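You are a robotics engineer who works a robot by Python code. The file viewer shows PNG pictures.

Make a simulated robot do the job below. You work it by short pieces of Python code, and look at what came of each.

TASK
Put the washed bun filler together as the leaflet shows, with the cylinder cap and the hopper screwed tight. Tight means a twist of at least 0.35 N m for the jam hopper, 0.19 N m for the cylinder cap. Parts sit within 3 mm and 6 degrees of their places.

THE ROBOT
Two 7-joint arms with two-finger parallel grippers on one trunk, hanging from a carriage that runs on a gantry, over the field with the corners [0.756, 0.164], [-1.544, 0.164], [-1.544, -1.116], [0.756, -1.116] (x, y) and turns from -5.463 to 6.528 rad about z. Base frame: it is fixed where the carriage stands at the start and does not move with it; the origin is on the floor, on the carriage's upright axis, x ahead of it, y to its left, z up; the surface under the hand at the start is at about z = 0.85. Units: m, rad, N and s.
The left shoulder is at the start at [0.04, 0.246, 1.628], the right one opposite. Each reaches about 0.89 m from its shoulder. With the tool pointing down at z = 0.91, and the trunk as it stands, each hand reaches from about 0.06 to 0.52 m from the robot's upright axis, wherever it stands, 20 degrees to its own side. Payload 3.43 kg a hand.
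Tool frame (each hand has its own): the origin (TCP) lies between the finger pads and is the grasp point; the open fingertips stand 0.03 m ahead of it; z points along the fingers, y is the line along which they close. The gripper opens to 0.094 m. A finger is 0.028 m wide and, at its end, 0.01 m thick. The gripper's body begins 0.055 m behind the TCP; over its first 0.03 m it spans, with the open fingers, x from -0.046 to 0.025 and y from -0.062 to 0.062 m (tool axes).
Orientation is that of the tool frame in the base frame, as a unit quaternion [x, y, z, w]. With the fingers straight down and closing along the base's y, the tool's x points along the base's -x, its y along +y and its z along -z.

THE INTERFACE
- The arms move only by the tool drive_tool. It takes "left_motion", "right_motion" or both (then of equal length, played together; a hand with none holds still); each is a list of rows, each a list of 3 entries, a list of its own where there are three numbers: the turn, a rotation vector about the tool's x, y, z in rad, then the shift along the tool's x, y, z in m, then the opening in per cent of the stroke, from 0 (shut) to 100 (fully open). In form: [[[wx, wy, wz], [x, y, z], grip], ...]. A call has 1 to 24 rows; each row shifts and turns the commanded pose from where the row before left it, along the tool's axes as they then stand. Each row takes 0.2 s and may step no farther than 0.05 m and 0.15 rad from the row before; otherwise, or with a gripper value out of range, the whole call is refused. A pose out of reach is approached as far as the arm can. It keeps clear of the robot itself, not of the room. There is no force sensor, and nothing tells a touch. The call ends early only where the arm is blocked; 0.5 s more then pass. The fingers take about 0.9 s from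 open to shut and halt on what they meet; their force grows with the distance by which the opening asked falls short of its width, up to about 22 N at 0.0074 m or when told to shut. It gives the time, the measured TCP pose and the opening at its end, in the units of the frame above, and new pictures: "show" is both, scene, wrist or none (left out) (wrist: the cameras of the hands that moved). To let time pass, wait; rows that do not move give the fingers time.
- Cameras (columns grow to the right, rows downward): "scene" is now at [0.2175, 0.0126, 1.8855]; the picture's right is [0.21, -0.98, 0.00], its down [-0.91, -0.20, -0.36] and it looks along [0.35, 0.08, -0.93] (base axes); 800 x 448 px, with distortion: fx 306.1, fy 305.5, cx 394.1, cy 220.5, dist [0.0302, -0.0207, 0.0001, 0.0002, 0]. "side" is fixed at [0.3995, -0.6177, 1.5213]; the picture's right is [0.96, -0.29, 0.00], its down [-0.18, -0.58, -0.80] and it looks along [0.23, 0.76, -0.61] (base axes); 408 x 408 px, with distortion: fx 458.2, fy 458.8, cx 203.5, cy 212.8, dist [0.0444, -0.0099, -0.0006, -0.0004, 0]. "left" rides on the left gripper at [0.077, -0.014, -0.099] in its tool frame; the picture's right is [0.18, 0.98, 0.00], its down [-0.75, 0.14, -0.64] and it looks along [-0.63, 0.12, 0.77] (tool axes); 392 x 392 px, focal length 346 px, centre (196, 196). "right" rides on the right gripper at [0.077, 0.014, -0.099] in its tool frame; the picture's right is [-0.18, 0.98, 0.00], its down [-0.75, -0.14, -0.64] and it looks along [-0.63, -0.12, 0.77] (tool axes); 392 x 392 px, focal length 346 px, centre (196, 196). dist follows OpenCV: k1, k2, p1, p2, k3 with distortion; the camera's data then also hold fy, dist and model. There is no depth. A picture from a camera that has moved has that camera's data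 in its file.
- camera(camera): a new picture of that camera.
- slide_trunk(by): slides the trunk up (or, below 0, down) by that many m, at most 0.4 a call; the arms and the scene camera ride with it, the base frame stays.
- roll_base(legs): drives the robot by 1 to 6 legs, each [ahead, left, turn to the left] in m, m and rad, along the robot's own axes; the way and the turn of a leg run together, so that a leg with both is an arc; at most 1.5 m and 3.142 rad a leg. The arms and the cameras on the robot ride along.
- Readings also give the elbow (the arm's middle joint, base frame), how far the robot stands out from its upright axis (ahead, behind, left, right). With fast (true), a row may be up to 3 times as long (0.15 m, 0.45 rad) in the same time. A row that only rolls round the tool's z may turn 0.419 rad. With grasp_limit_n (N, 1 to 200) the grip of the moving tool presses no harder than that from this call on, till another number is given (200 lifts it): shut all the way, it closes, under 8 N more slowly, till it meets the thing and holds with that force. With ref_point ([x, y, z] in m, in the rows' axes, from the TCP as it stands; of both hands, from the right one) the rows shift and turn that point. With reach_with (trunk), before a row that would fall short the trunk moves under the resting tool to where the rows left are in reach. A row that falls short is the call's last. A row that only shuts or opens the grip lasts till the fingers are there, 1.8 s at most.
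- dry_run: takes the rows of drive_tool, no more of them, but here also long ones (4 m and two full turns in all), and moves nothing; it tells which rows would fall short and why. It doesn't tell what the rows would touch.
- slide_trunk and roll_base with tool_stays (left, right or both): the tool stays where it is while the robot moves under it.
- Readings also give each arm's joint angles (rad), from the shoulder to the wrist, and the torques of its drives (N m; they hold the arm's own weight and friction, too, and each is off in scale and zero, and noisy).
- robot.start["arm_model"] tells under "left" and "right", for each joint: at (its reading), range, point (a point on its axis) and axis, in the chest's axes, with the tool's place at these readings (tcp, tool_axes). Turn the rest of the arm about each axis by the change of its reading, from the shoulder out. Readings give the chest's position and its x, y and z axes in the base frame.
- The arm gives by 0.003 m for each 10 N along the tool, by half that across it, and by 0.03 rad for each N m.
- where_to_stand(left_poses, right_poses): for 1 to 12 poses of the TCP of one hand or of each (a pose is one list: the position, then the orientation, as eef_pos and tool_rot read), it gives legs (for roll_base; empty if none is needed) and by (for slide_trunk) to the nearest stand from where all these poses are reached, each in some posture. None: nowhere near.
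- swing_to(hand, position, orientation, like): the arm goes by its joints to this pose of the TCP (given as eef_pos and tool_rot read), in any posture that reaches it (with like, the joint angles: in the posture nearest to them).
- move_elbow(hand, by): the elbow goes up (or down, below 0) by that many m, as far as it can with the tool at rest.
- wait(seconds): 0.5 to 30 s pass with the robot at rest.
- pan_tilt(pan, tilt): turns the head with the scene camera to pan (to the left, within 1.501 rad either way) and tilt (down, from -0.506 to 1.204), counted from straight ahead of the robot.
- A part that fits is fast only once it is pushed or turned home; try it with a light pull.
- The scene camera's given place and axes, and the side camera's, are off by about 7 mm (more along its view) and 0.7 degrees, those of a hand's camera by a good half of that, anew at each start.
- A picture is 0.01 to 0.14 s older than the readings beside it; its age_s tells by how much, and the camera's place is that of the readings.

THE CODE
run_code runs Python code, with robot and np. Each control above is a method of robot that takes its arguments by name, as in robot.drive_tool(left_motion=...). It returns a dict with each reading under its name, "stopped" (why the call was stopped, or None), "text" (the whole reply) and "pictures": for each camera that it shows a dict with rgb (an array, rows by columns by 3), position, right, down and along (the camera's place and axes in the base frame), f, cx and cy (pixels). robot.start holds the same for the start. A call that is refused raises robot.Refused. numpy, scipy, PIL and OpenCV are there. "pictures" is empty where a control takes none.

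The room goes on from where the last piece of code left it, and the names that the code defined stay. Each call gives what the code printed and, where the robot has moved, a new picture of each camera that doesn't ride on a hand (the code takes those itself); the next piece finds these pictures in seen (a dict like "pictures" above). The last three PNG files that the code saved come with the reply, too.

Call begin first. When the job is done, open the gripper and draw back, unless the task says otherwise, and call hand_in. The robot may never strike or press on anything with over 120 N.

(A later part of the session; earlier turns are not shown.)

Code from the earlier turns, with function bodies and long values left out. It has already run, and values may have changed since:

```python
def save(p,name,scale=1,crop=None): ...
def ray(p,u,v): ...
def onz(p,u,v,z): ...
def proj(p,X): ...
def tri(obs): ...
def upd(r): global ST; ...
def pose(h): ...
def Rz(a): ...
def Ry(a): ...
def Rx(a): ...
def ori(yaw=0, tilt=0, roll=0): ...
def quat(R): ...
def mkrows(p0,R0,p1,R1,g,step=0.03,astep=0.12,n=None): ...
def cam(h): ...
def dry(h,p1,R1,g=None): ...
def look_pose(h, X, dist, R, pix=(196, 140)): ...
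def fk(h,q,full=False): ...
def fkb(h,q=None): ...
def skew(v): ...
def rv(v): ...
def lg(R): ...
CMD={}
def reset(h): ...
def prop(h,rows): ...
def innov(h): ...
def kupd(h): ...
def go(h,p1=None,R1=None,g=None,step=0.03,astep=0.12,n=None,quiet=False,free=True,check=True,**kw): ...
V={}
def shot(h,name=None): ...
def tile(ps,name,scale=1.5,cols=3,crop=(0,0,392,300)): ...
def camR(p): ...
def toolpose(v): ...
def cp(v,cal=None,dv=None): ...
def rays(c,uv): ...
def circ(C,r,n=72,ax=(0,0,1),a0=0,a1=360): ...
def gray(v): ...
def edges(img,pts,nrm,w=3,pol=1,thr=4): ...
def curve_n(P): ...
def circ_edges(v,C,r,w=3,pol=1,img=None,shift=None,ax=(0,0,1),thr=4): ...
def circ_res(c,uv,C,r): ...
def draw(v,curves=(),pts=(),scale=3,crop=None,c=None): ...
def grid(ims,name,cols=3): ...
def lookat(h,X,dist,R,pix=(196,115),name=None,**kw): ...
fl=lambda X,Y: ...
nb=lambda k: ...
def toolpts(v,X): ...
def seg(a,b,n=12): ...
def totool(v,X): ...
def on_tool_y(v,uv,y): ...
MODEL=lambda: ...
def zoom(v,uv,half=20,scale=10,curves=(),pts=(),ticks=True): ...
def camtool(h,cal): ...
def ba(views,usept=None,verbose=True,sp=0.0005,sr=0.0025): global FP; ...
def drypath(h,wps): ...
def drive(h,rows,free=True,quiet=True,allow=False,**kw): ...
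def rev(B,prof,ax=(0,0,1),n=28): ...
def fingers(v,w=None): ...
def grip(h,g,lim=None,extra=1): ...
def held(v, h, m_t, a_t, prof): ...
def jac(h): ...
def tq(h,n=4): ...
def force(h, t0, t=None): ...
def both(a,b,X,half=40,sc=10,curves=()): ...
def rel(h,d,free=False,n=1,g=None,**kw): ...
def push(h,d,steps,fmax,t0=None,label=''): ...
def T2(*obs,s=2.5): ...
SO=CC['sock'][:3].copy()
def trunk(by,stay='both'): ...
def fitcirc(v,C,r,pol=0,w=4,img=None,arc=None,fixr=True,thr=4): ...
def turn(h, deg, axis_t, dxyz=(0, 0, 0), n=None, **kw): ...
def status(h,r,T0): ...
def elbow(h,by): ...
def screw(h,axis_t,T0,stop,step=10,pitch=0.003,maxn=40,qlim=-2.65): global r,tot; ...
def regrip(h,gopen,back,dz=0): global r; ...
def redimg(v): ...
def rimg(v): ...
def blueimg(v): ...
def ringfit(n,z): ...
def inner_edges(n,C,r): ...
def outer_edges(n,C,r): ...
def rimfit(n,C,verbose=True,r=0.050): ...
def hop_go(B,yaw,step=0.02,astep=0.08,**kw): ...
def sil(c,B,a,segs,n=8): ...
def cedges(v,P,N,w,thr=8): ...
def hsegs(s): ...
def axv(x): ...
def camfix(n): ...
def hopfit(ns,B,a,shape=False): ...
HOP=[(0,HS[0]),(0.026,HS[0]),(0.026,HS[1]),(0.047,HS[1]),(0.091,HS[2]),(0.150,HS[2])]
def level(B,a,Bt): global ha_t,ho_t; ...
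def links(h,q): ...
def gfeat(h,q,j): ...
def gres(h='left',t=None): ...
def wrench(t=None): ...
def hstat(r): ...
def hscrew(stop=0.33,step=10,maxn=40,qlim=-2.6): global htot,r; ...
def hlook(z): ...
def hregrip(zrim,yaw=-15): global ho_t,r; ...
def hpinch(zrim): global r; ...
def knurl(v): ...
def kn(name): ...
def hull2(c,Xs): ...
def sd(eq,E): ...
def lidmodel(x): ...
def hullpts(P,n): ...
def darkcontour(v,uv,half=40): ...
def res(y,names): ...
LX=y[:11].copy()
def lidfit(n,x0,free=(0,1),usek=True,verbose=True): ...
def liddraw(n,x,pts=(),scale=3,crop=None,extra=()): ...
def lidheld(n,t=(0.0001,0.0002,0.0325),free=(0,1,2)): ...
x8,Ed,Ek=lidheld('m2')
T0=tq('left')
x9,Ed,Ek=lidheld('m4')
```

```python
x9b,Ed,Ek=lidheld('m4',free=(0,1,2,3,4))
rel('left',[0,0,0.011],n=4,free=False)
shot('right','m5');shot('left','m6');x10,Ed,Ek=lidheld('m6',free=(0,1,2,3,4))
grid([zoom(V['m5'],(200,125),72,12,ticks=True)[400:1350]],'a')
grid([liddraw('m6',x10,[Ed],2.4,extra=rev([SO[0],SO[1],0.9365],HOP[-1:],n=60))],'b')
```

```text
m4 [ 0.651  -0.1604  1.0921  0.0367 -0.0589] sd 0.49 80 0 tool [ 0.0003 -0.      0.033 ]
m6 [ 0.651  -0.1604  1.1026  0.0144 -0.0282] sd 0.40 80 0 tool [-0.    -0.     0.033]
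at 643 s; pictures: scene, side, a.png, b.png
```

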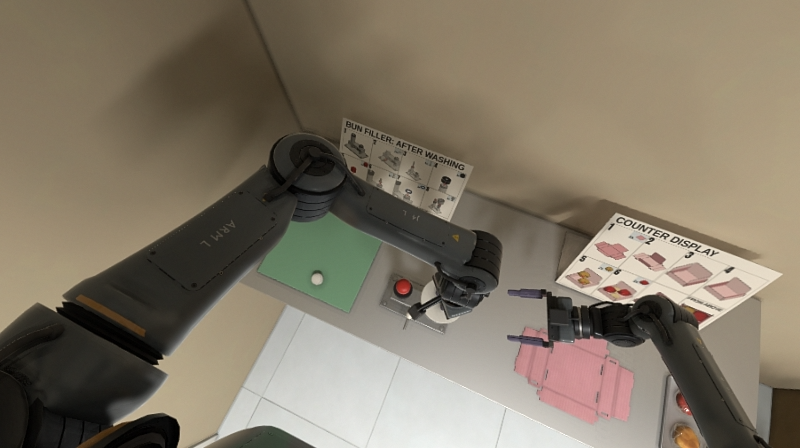

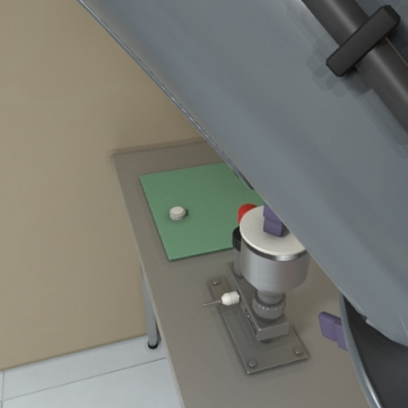

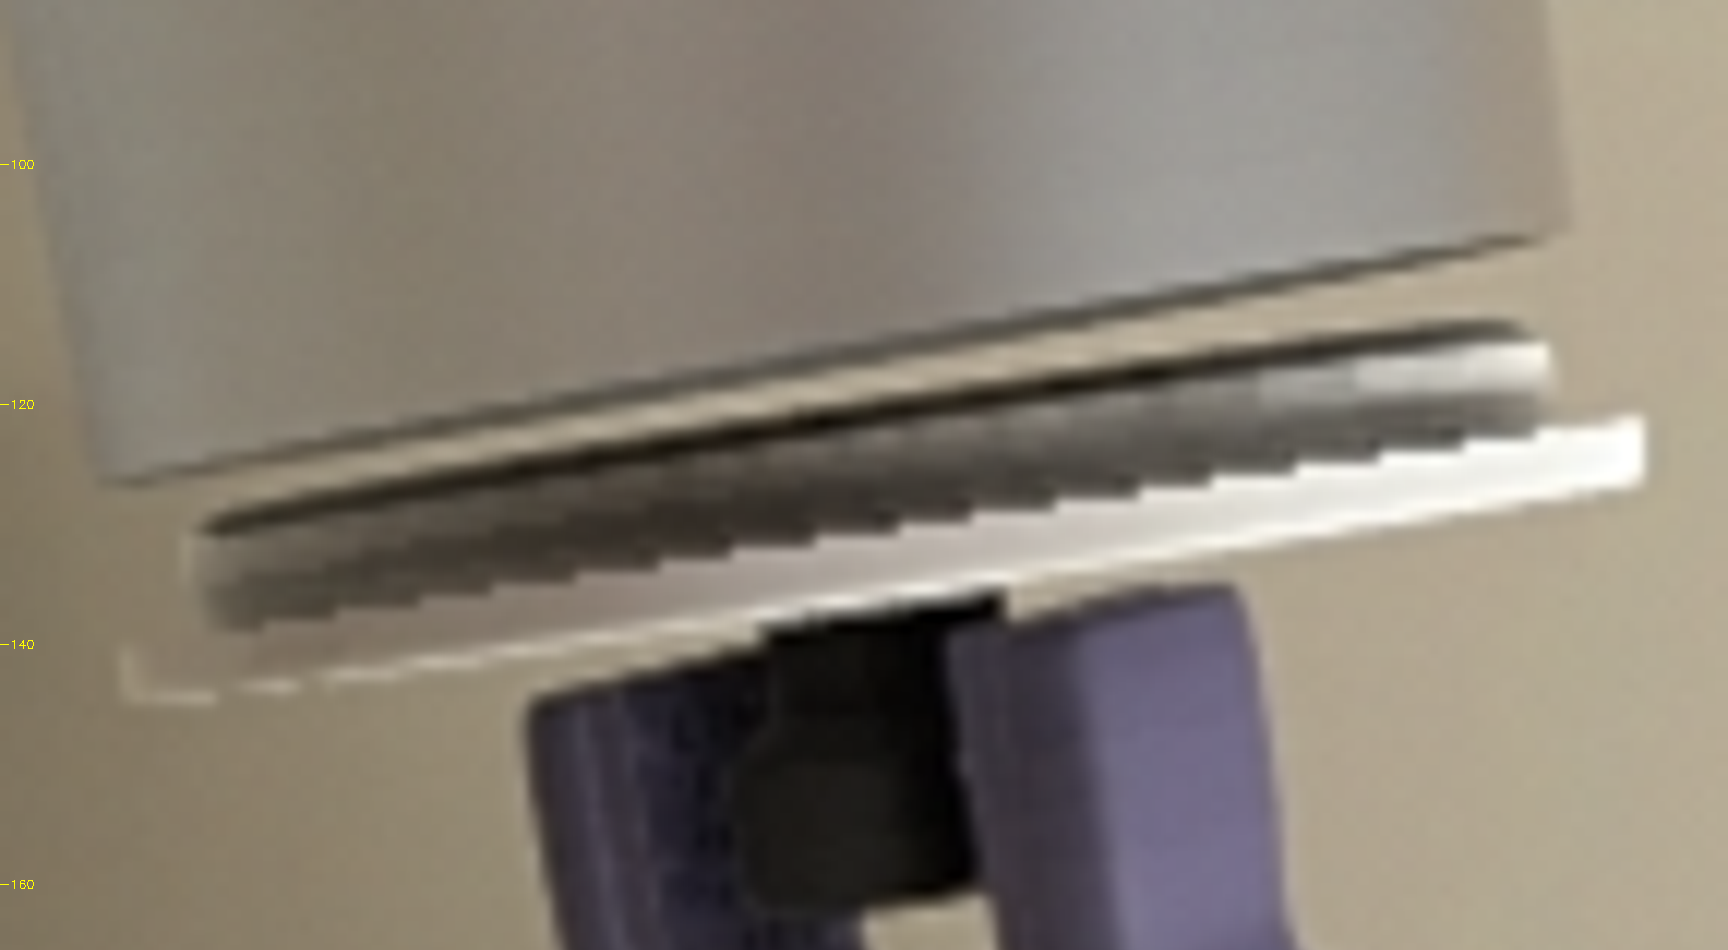

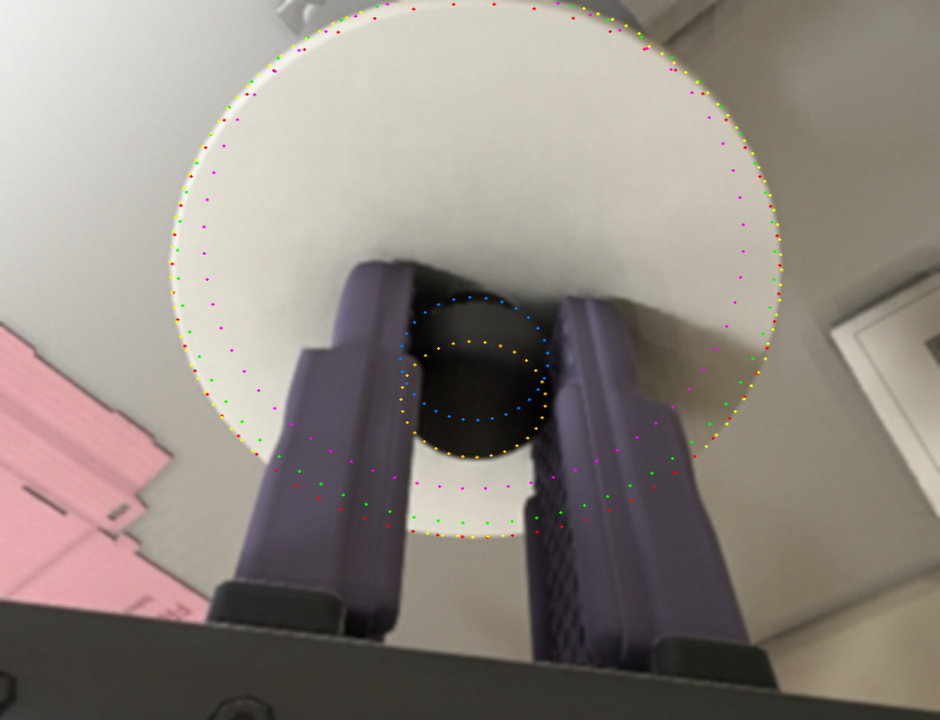

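```python
def align(a,b):
    a=np.array(a,float)/np.linalg.norm(a);b=np.array(b,float)/np.linalg.norm(b);c=np.cross(a,b);s=np.linalg.norm(c)
    return rv(c/s*np.arcsin(s)) if s>1e-9 else np.eye(3)
p,R,_=CMD['left'];Q=align([0.0144,-0.026,1],[0,0,1]);A=p+R@[0,0,0.042]
go('left',A+[0.0014,-0.0005,0]+Q@(p-A),Q@R,free=False)
shot('right','m7')
OBS5=CMD['right'][0].copy()
print(drypath('right',[([0.53,-0.31,1.115],ori(60,62),12),([0.46,-0.215,1.112],ori(20,62),10)]))
go('right',[0.53,-0.31,1.115],ori(60,62));go('right',[0.46,-0.215,1.112],ori(20,62))
shot('right','m8')
for n,f in (('m7','a'),('m8','b')):
    uv=proj(cp(V[n]),[SO[0],SO[1],1.092]);print(uv)
    grid([zoom(V[n],uv,72,12,ticks=True)[400:1350]],f)
```

```text
left cmd [ 0.6516 -0.1597  1.1356] meas-cmd mm [ 0.2 -0.7  0.7] deg [ 0.29 -0.14 -0.01] w 0.0246 q [1.244, 0.017, -1.913, 1.534, -1.187, -0.33, 2.204] t 643.5
every row is in reach
right cmd [ 0.5296 -0.31    1.1155] meas-cmd mm [-0.8  0.3  1. ] deg [-0.31  0.03  0.34] w 0.094 q [-0.552, 1.068, -0.595, 1.957, -0.082, 0.241, 0.309] t 645.3
right cmd [ 0.4595 -0.2155  1.1118] meas-cmd mm [-1.1 -1.1 -0.4] deg [-0.09 -0.1   0.08] w 0.094 q [-0.88, 0.471, -0.721, 1.972, 0.531, 0.113, -0.007] t 646.9
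[198.269  122.7561]
[195.7646 123.0863]
at 647 s; pictures: scene, side, a.png, b.png
```

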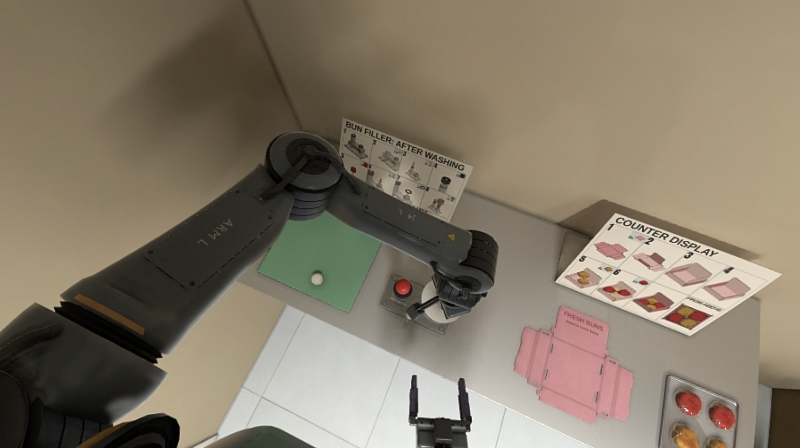

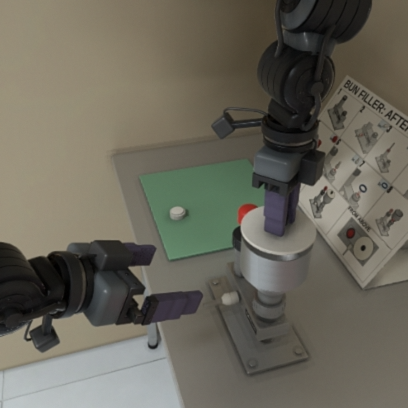

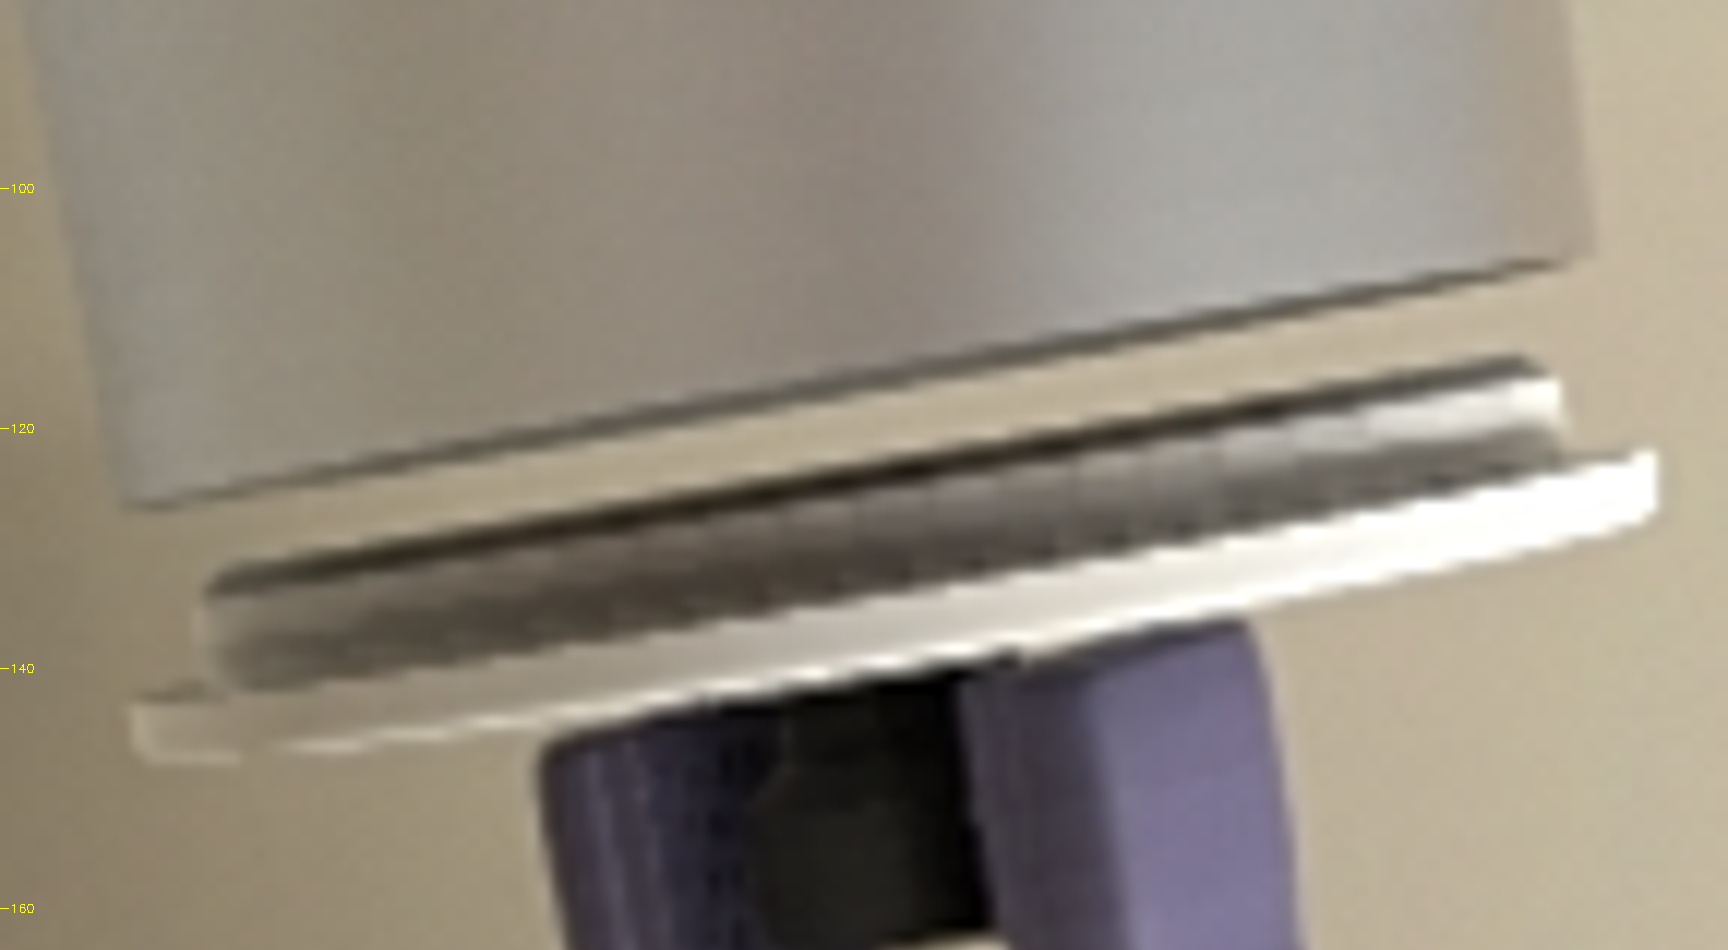

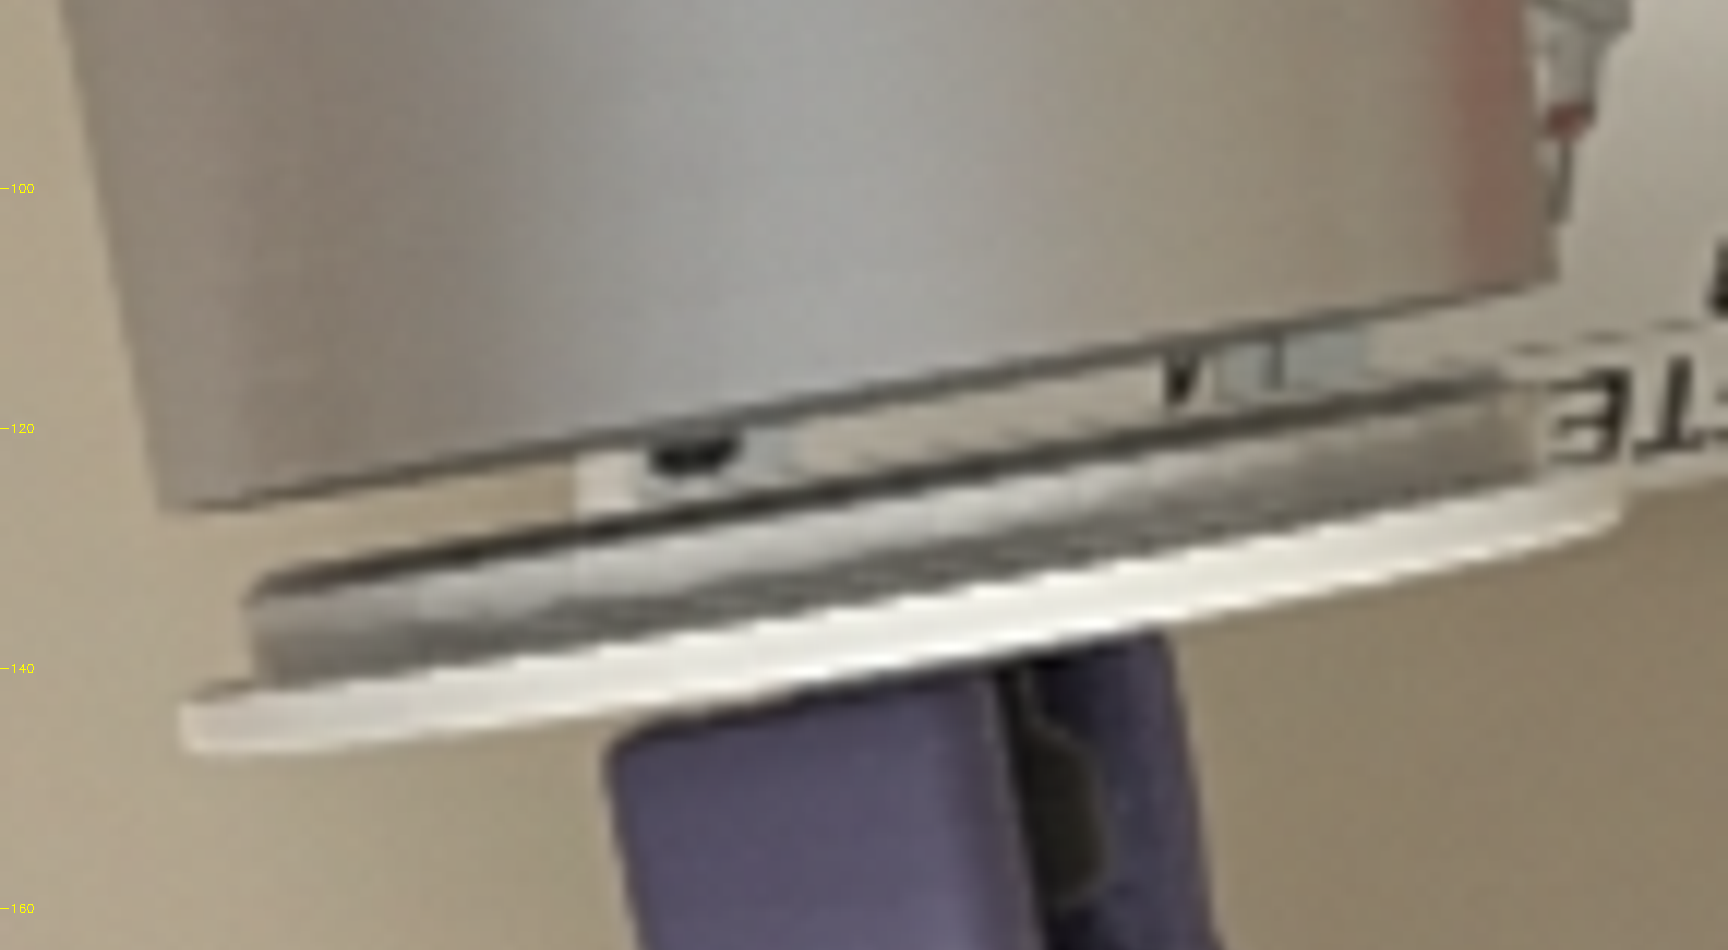

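```python
rel('left',[0.0005,-0.0005,-0.002])
T0=tq('left')
F=push('left',[0,0,-0.0015],12,6,T0)
shot('right','m9');shot('left','m10');x11,Ed,Ek=lidheld('m10',free=(0,1,2,3,4))
grid([zoom(V['m9'],(196,123),72,12,ticks=True)[400:1350]],'a')
```

```text
0 cmd [ 0.6521 -0.1602  1.1321] inn [-1.4 -0.4  1.3] F [ 0.2 -0.5 -1.2] w 0.0246
1 cmd [ 0.6521 -0.1602  1.1306] inn [-0.8 -0.8  1.2] F [ 0.2 -0.4 -0.4] w 0.0246
2 cmd [ 0.6521 -0.1602  1.1291] inn [ 0.6  0.6 -0.2] F [-0.   0.2 -0.6] w 0.0246
3 cmd [ 0.6521 -0.1602  1.1276] inn [-0.6 -0.  -0.4] F [ 0.1 -0.3 -0.8] w 0.0246
4 cmd [ 0.6521 -0.1602  1.1261] inn [-0.8  0.3  0.8] F [ 1.3  1.  -0.8] w 0.0246
5 cmd [ 0.6521 -0.1602  1.1246] inn [ 0.9 -1.   1. ] F [ 2.   1.  -1.3] w 0.0246
6 cmd [ 0.6521 -0.1602  1.1231] inn [-0.2 -0.2  0.4] F [ 3.4  1.4 -1.7] w 0.0246
7 cmd [ 0.6521 -0.1602  1.1216] inn [-0.3 -0.3  1.4] F [ 2.8  1.2 -3.3] w 0.0246
8 cmd [ 0.6521 -0.1602  1.1201] inn [ 1.2 -0.9  2.1] F [ 5.   0.5 -8.2] w 0.0247
m10 [ 0.653  -0.1614  1.0873 -0.0202 -0.0072] sd 0.48 80 0 tool [-0.0001 -0.0001  0.0335]
at 654 s; pictures: scene, side, a.png
```

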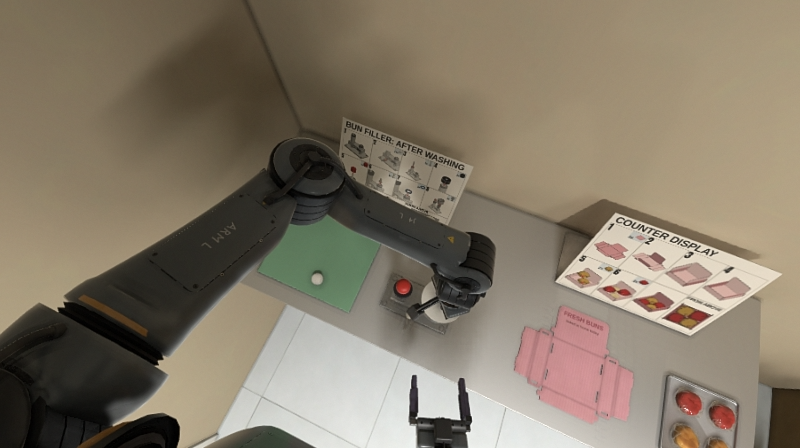

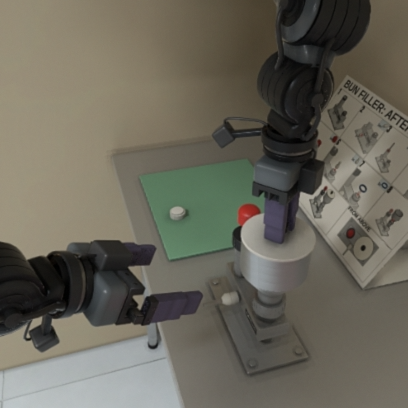

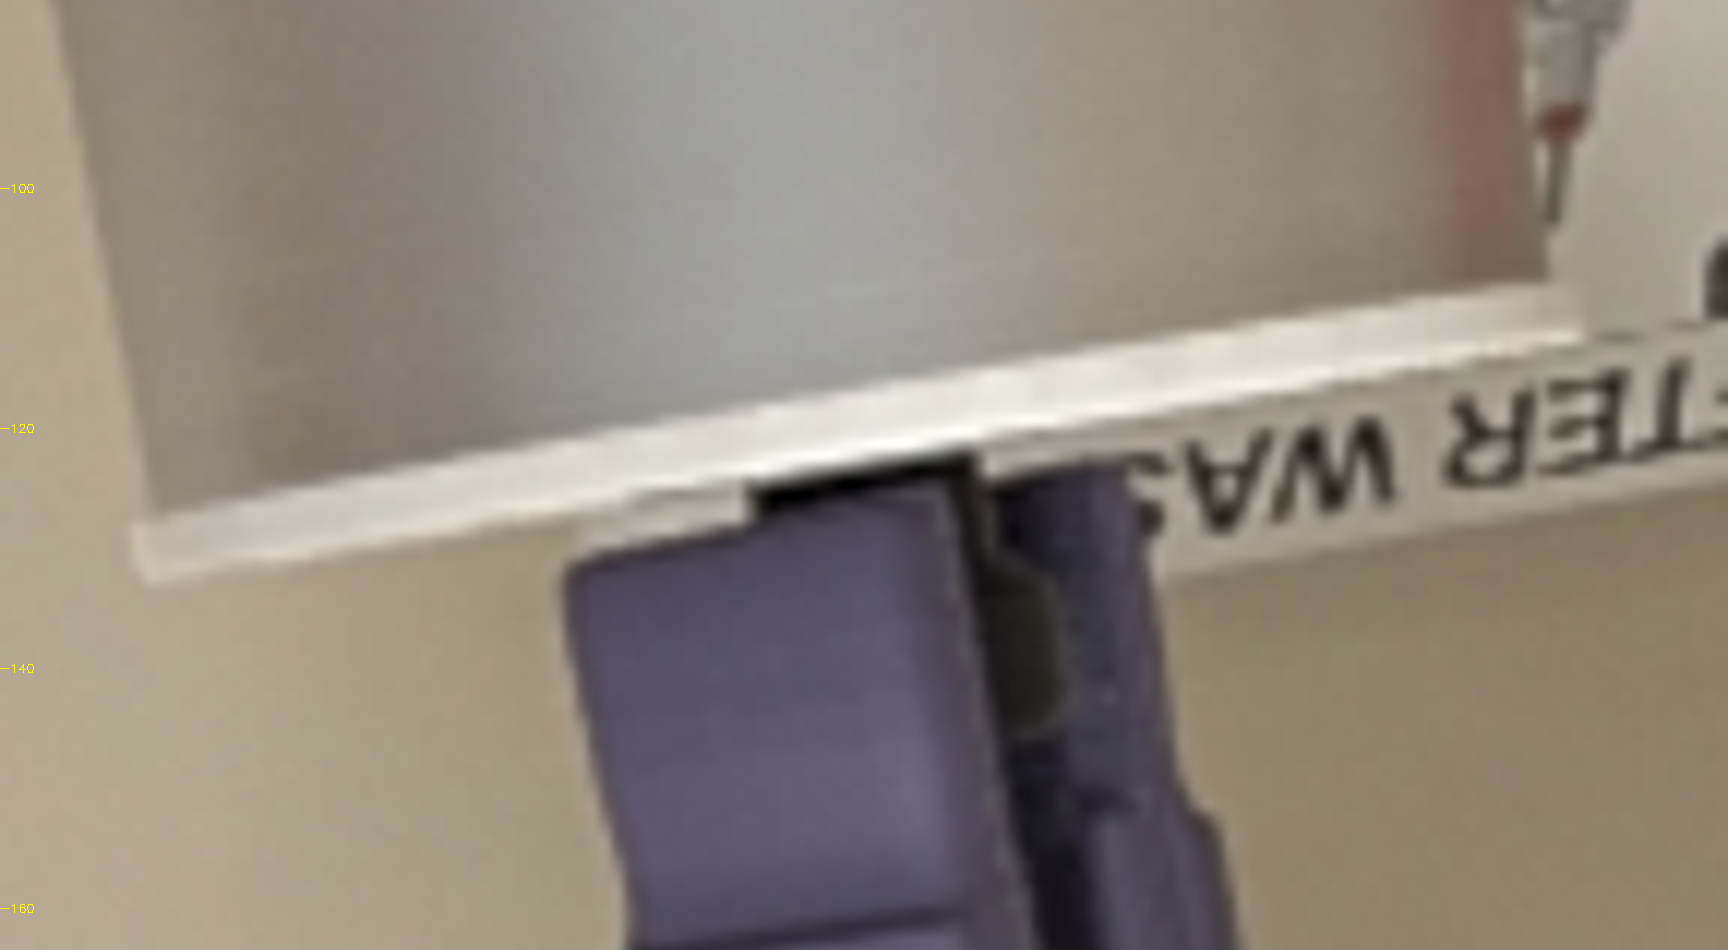

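```python
r=rel('left',[-0.001,-0.0002,0]);status('left',r,T0)
F=push('left',[0,0,-0.001],6,15,T0)
shot('right','m11');shot('left','m12');x12,Ed,Ek=lidheld('m12',free=(0,1,2,3,4))
grid([zoom(V['m11'],(196,123),72,12,ticks=True)[400:1350]],'a')
```

```text
z 1.1222 cmdz 1.1201 inn [ 2.1 -0.7  2.1] rot [ 0.1 -0.2 -0. ] F [ 2.7  1.4 -7.1] t7 -0.09 q7 2.173 w 0.0246
0 cmd [ 0.6511 -0.1604  1.1191] inn [ 2.1 -0.7  3.1] F [ 1.8  0.7 -9.4] w 0.0246
1 cmd [ 0.6511 -0.1604  1.1181] inn [ 2.1 -0.7  4.1] F [  2.7  -0.2 -12.9] w 0.0246
2 cmd [ 0.6511 -0.1604  1.1171] inn [ 2.1 -0.7  5. ] F [  3.2  -0.6 -15.7] w 0.0246
m12 [ 0.6523 -0.1615  1.0851 -0.0218 -0.0053] sd 0.47 80 0 tool [-0.0001 -0.      0.0336]
at 655 s; pictures: scene, side, a.png
```

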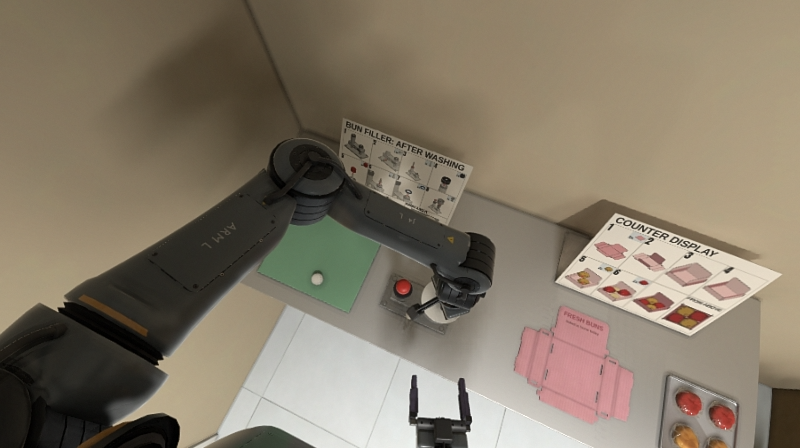

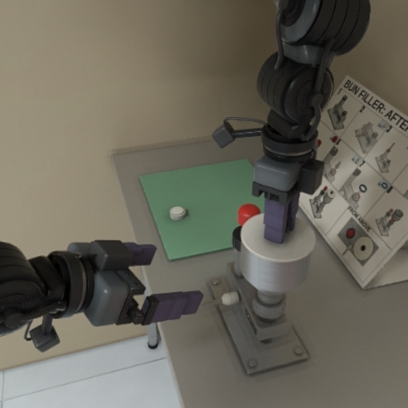

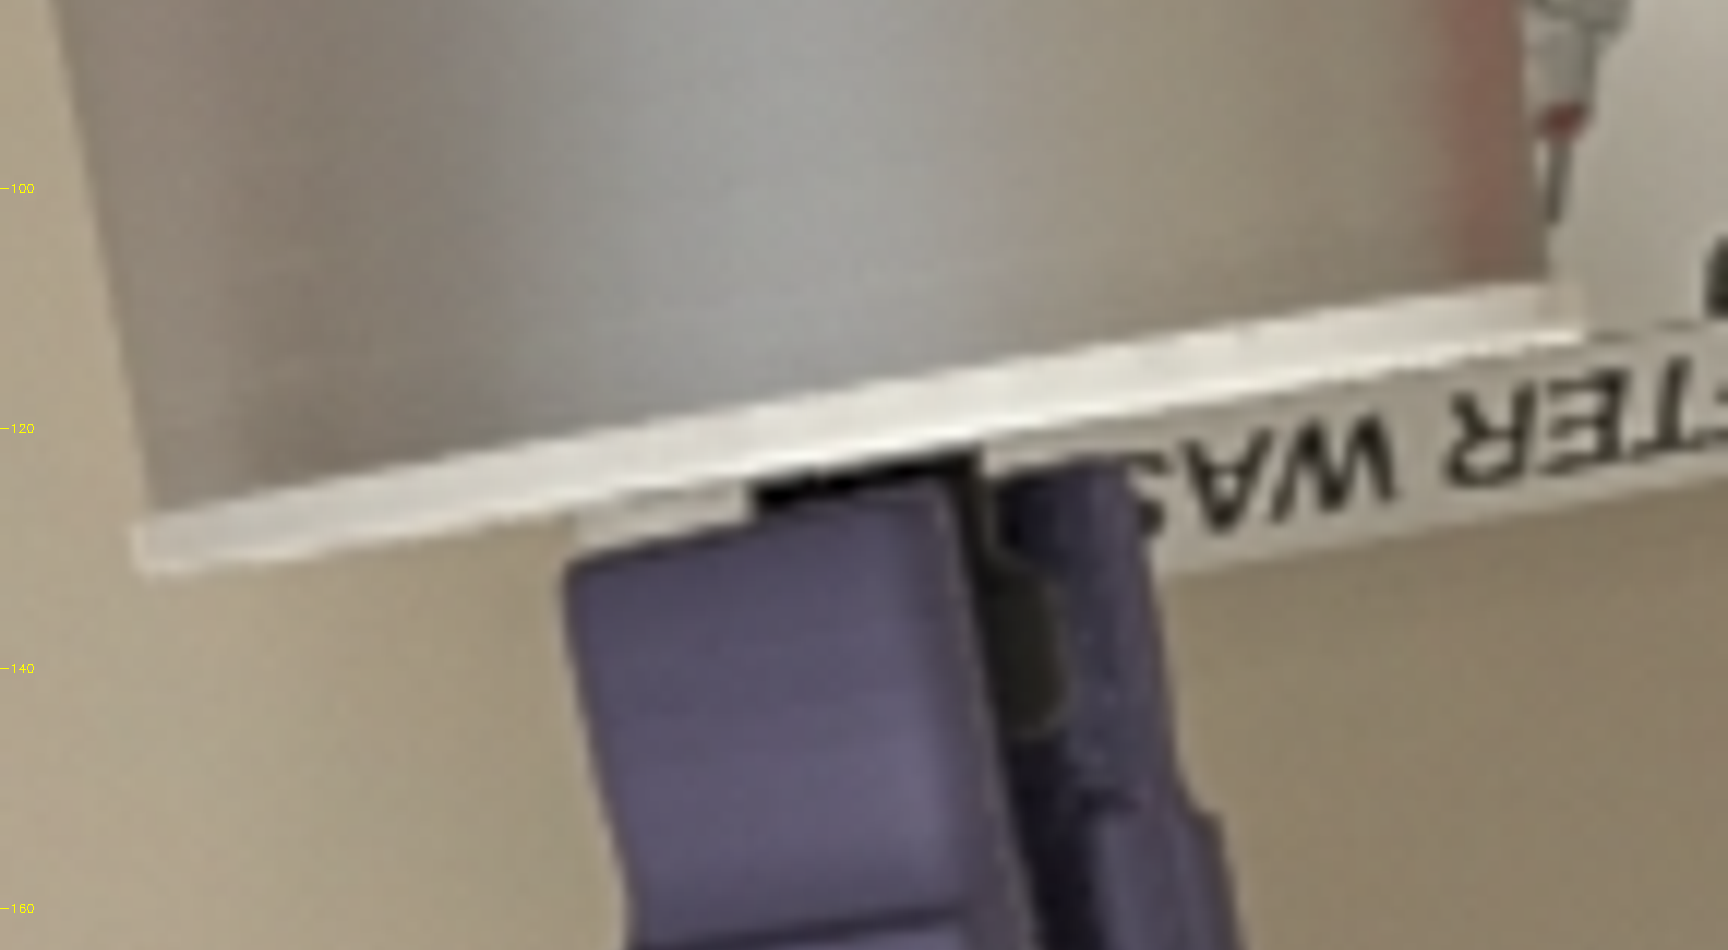

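```python
r=rel('left',[0,0,0.004],n=2);status('left',r,T0)
F=push('left',[0,0,0.001],4,3.5,T0)
shot('right','m13')
grid([zoom(V['m13'],(196,123),72,12,ticks=True)[400:1350]],'a')
F=push('left',[0,0,-0.0012],9,15,T0)
shot('right','m14')
grid([zoom(V['m14'],(196,123),72,12,ticks=True)[400:1350]],'b')
```

```text
z 1.1222 cmdz 1.1211 inn [ 2.1 -0.7  1.1] rot [-0.  -0.2 -0. ] F [ 1.5  1.2 -6.7] t7 -0.03 q7 2.173 w 0.0246
0 cmd [ 0.6511 -0.1604  1.1221] inn [ 2.1 -0.7  0.1] F [ 1.3  0.6 -2.8] w 0.0246
1 cmd [ 0.6511 -0.1604  1.1231] inn [ 1.9 -0.2 -0.5] F [1.7 1.5 0.6] w 0.0246
2 cmd [ 0.6511 -0.1604  1.1241] inn [ 0.7 -0.4 -0.6] F [1.8 1.7 0.8] w 0.0246
3 cmd [ 0.6511 -0.1604  1.1251] inn [ 1.4 -0.4  0.4] F [1.2 0.8 0.2] w 0.0246
0 cmd [ 0.6511 -0.1604  1.1239] inn [-0.2 -1.3  0.6] F [ 0.6 -0.1 -1.5] w 0.0246
1 cmd [ 0.6511 -0.1604  1.1227] inn [-0.2 -1.3  1.8] F [ 0.   0.  -0.7] w 0.0246
2 cmd [ 0.6511 -0.1604  1.1215] inn [ 1.2 -0.3  1. ] F [ 2.   0.7 -2.8] w 0.0246
3 cmd [ 0.6511 -0.1604  1.1203] inn [ 1.2 -0.3  2.2] F [ 3.  -0.5 -8.1] w 0.0246
4 cmd [ 0.6511 -0.1604  1.1191] inn [ 1.3 -0.3  3.3] F [  3.8  -1.1 -11.3] w 0.0246
5 cmd [ 0.6511 -0.1604  1.1179] inn [ 1.3 -0.3  4.5] F [  4.3  -1.5 -13.6] w 0.0246
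6 cmd [ 0.6511 -0.1604  1.1167] inn [ 1.3 -0.3  5.7] F [  4.5  -2.3 -15.6] w 0.0246
at 661 s; pictures: scene, side, a.png, b.png
```

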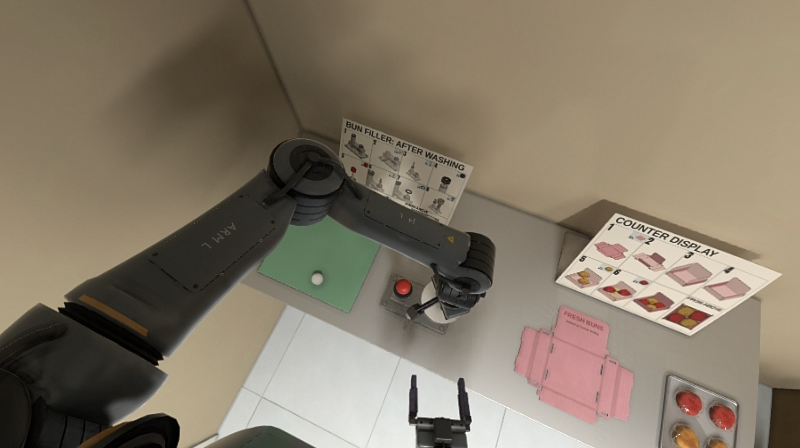

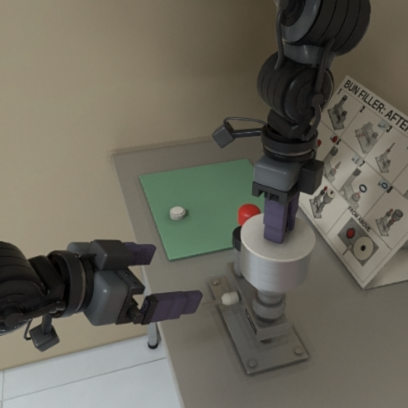

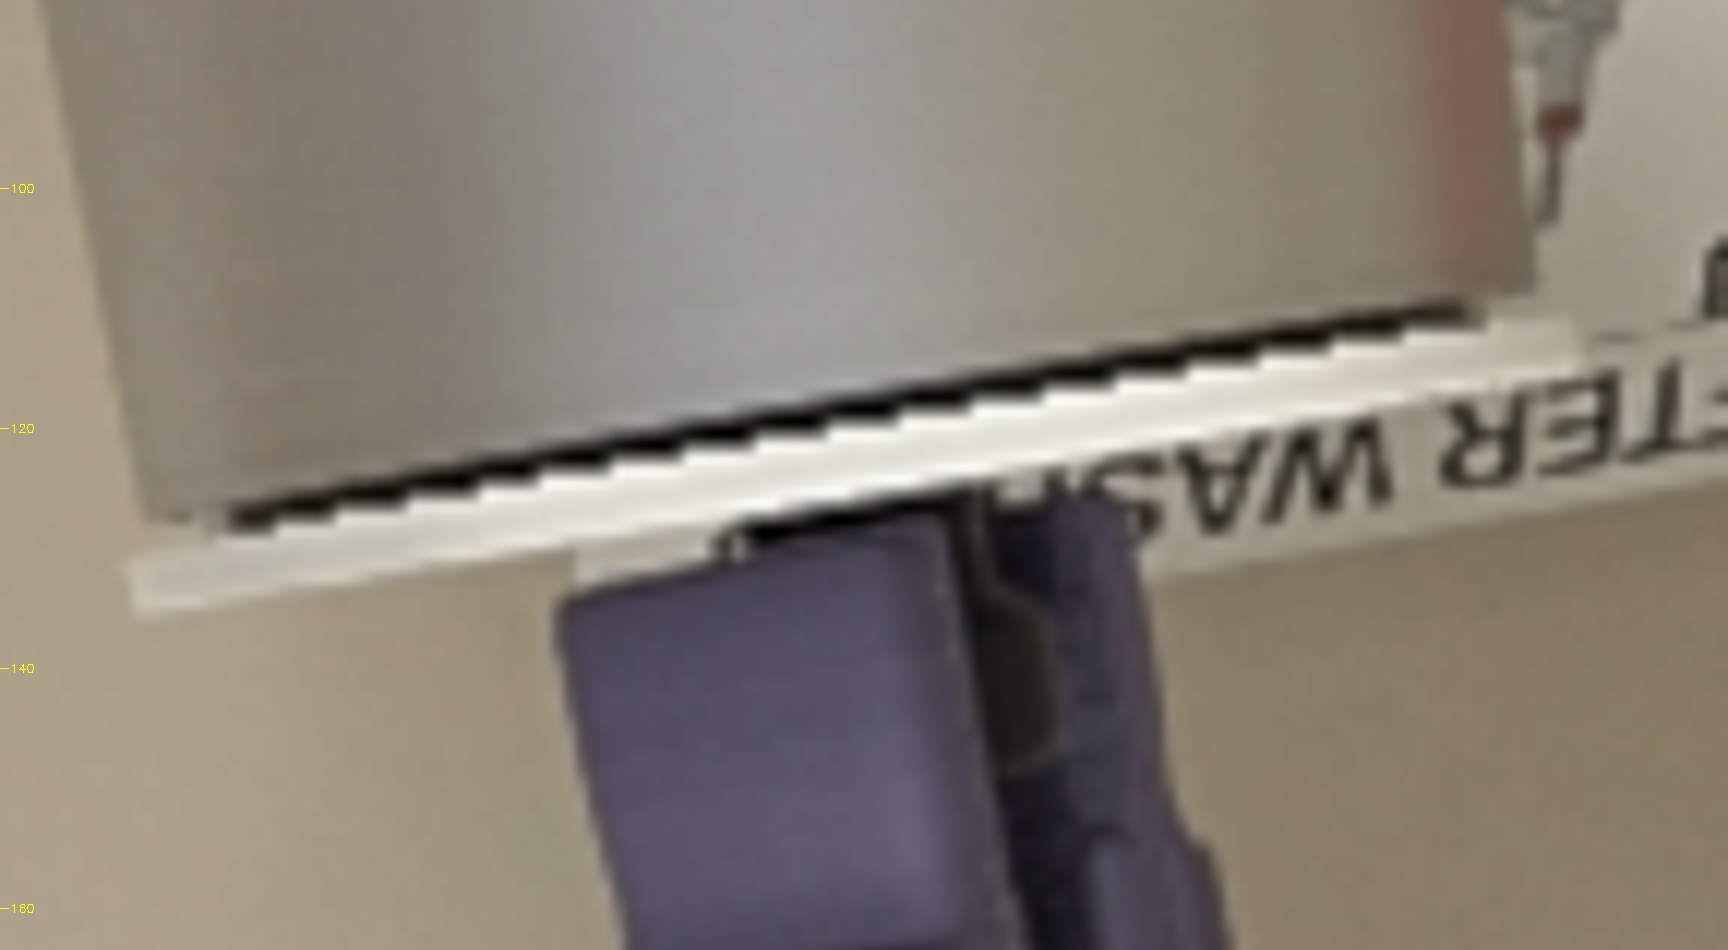

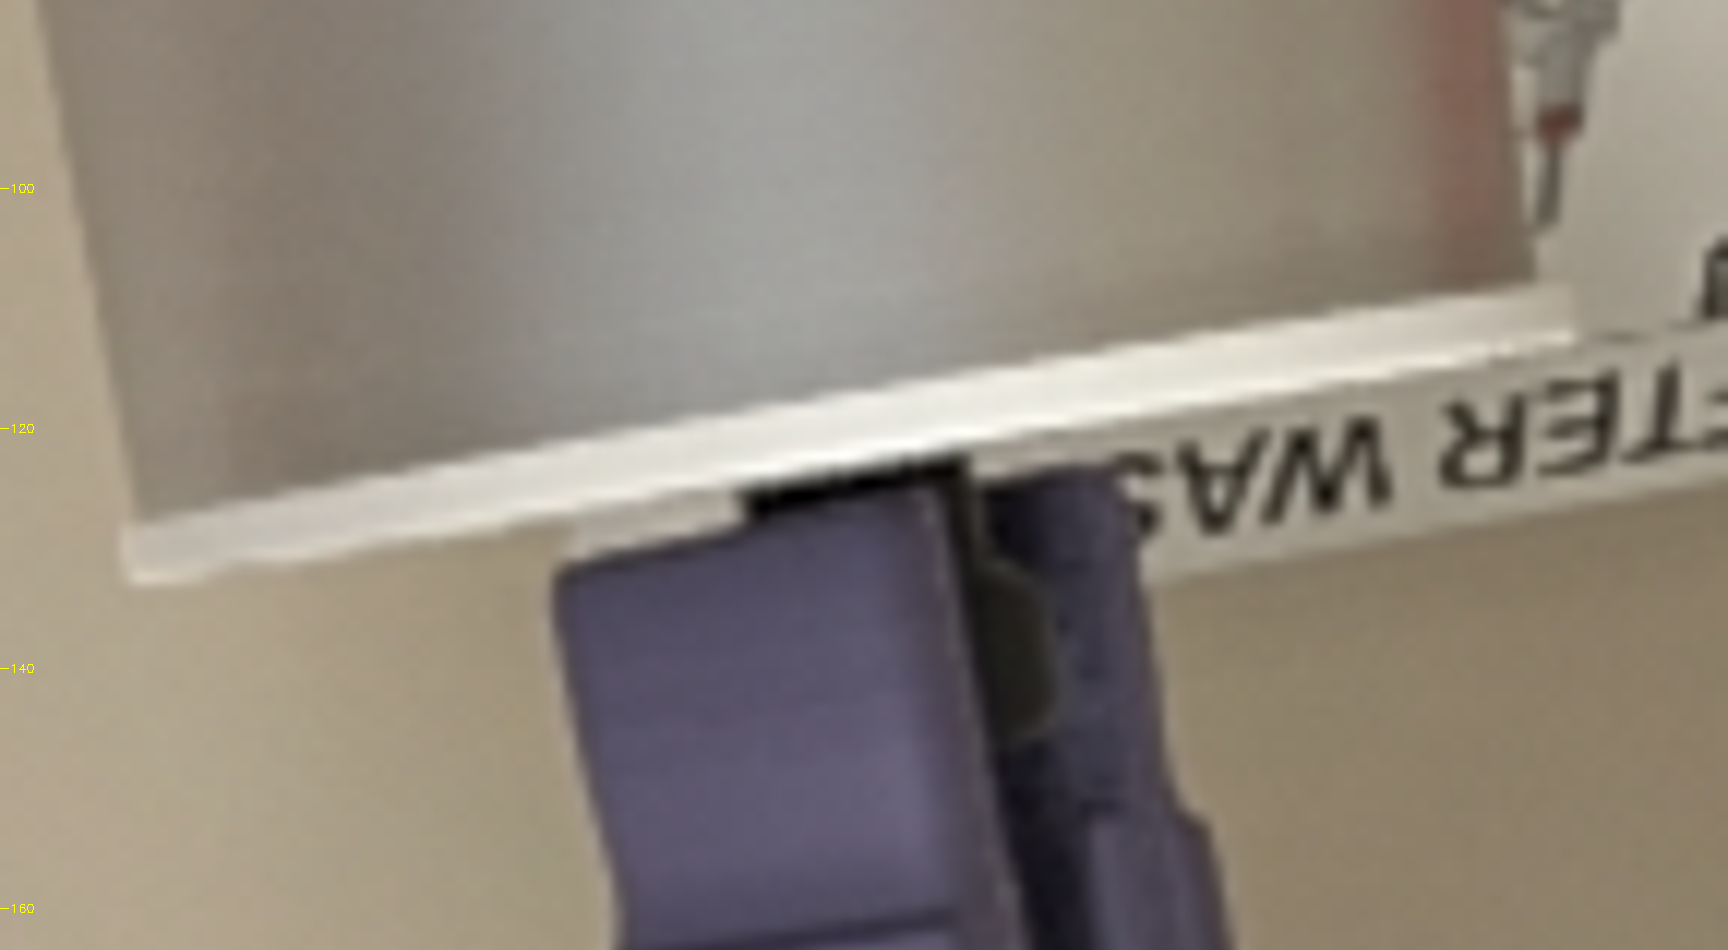

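```python
r=rel('left',[-0.0003,0.0003,0.005],n=3);status('left',r,T0)
grip('left',34,None,2);grip('left',60,None,1)
rel('left',[0,0,0.04],n=4,free=False)
shot('right','m15');shot('left','m16')
x0=LX.copy();x0[:3]=[SO[0],SO[1],1.090];x13,Ed,Ek=lidfit('m16',x0,(0,1,2))
grid([zoom(V['m15'],(196,123),72,12,ticks=True)[400:1350]],'a')
grid([liddraw('m16',x13,[Ed,Ek],2.4)],'b')
```

```text
z 1.1224 cmdz 1.1217 inn [ 1.5 -0.5  0.7] rot [ 0.2 -0.1  0.1] F [ 0.4  0.9 -3.8] t7 0.03 q7 2.171 w 0.0246
left width 0.0316 inn [ 1.5 -0.6 -0.1]
left width 0.0567 inn [ 1.4 -0.5 -0.1]
m16 [ 0.6519 -0.1606  1.0897  0.      0.    ] sd 0.45 65 35 tool [0.0011 0.0003 0.0722]
at 665 s; pictures: scene, side, a.png, b.png
```

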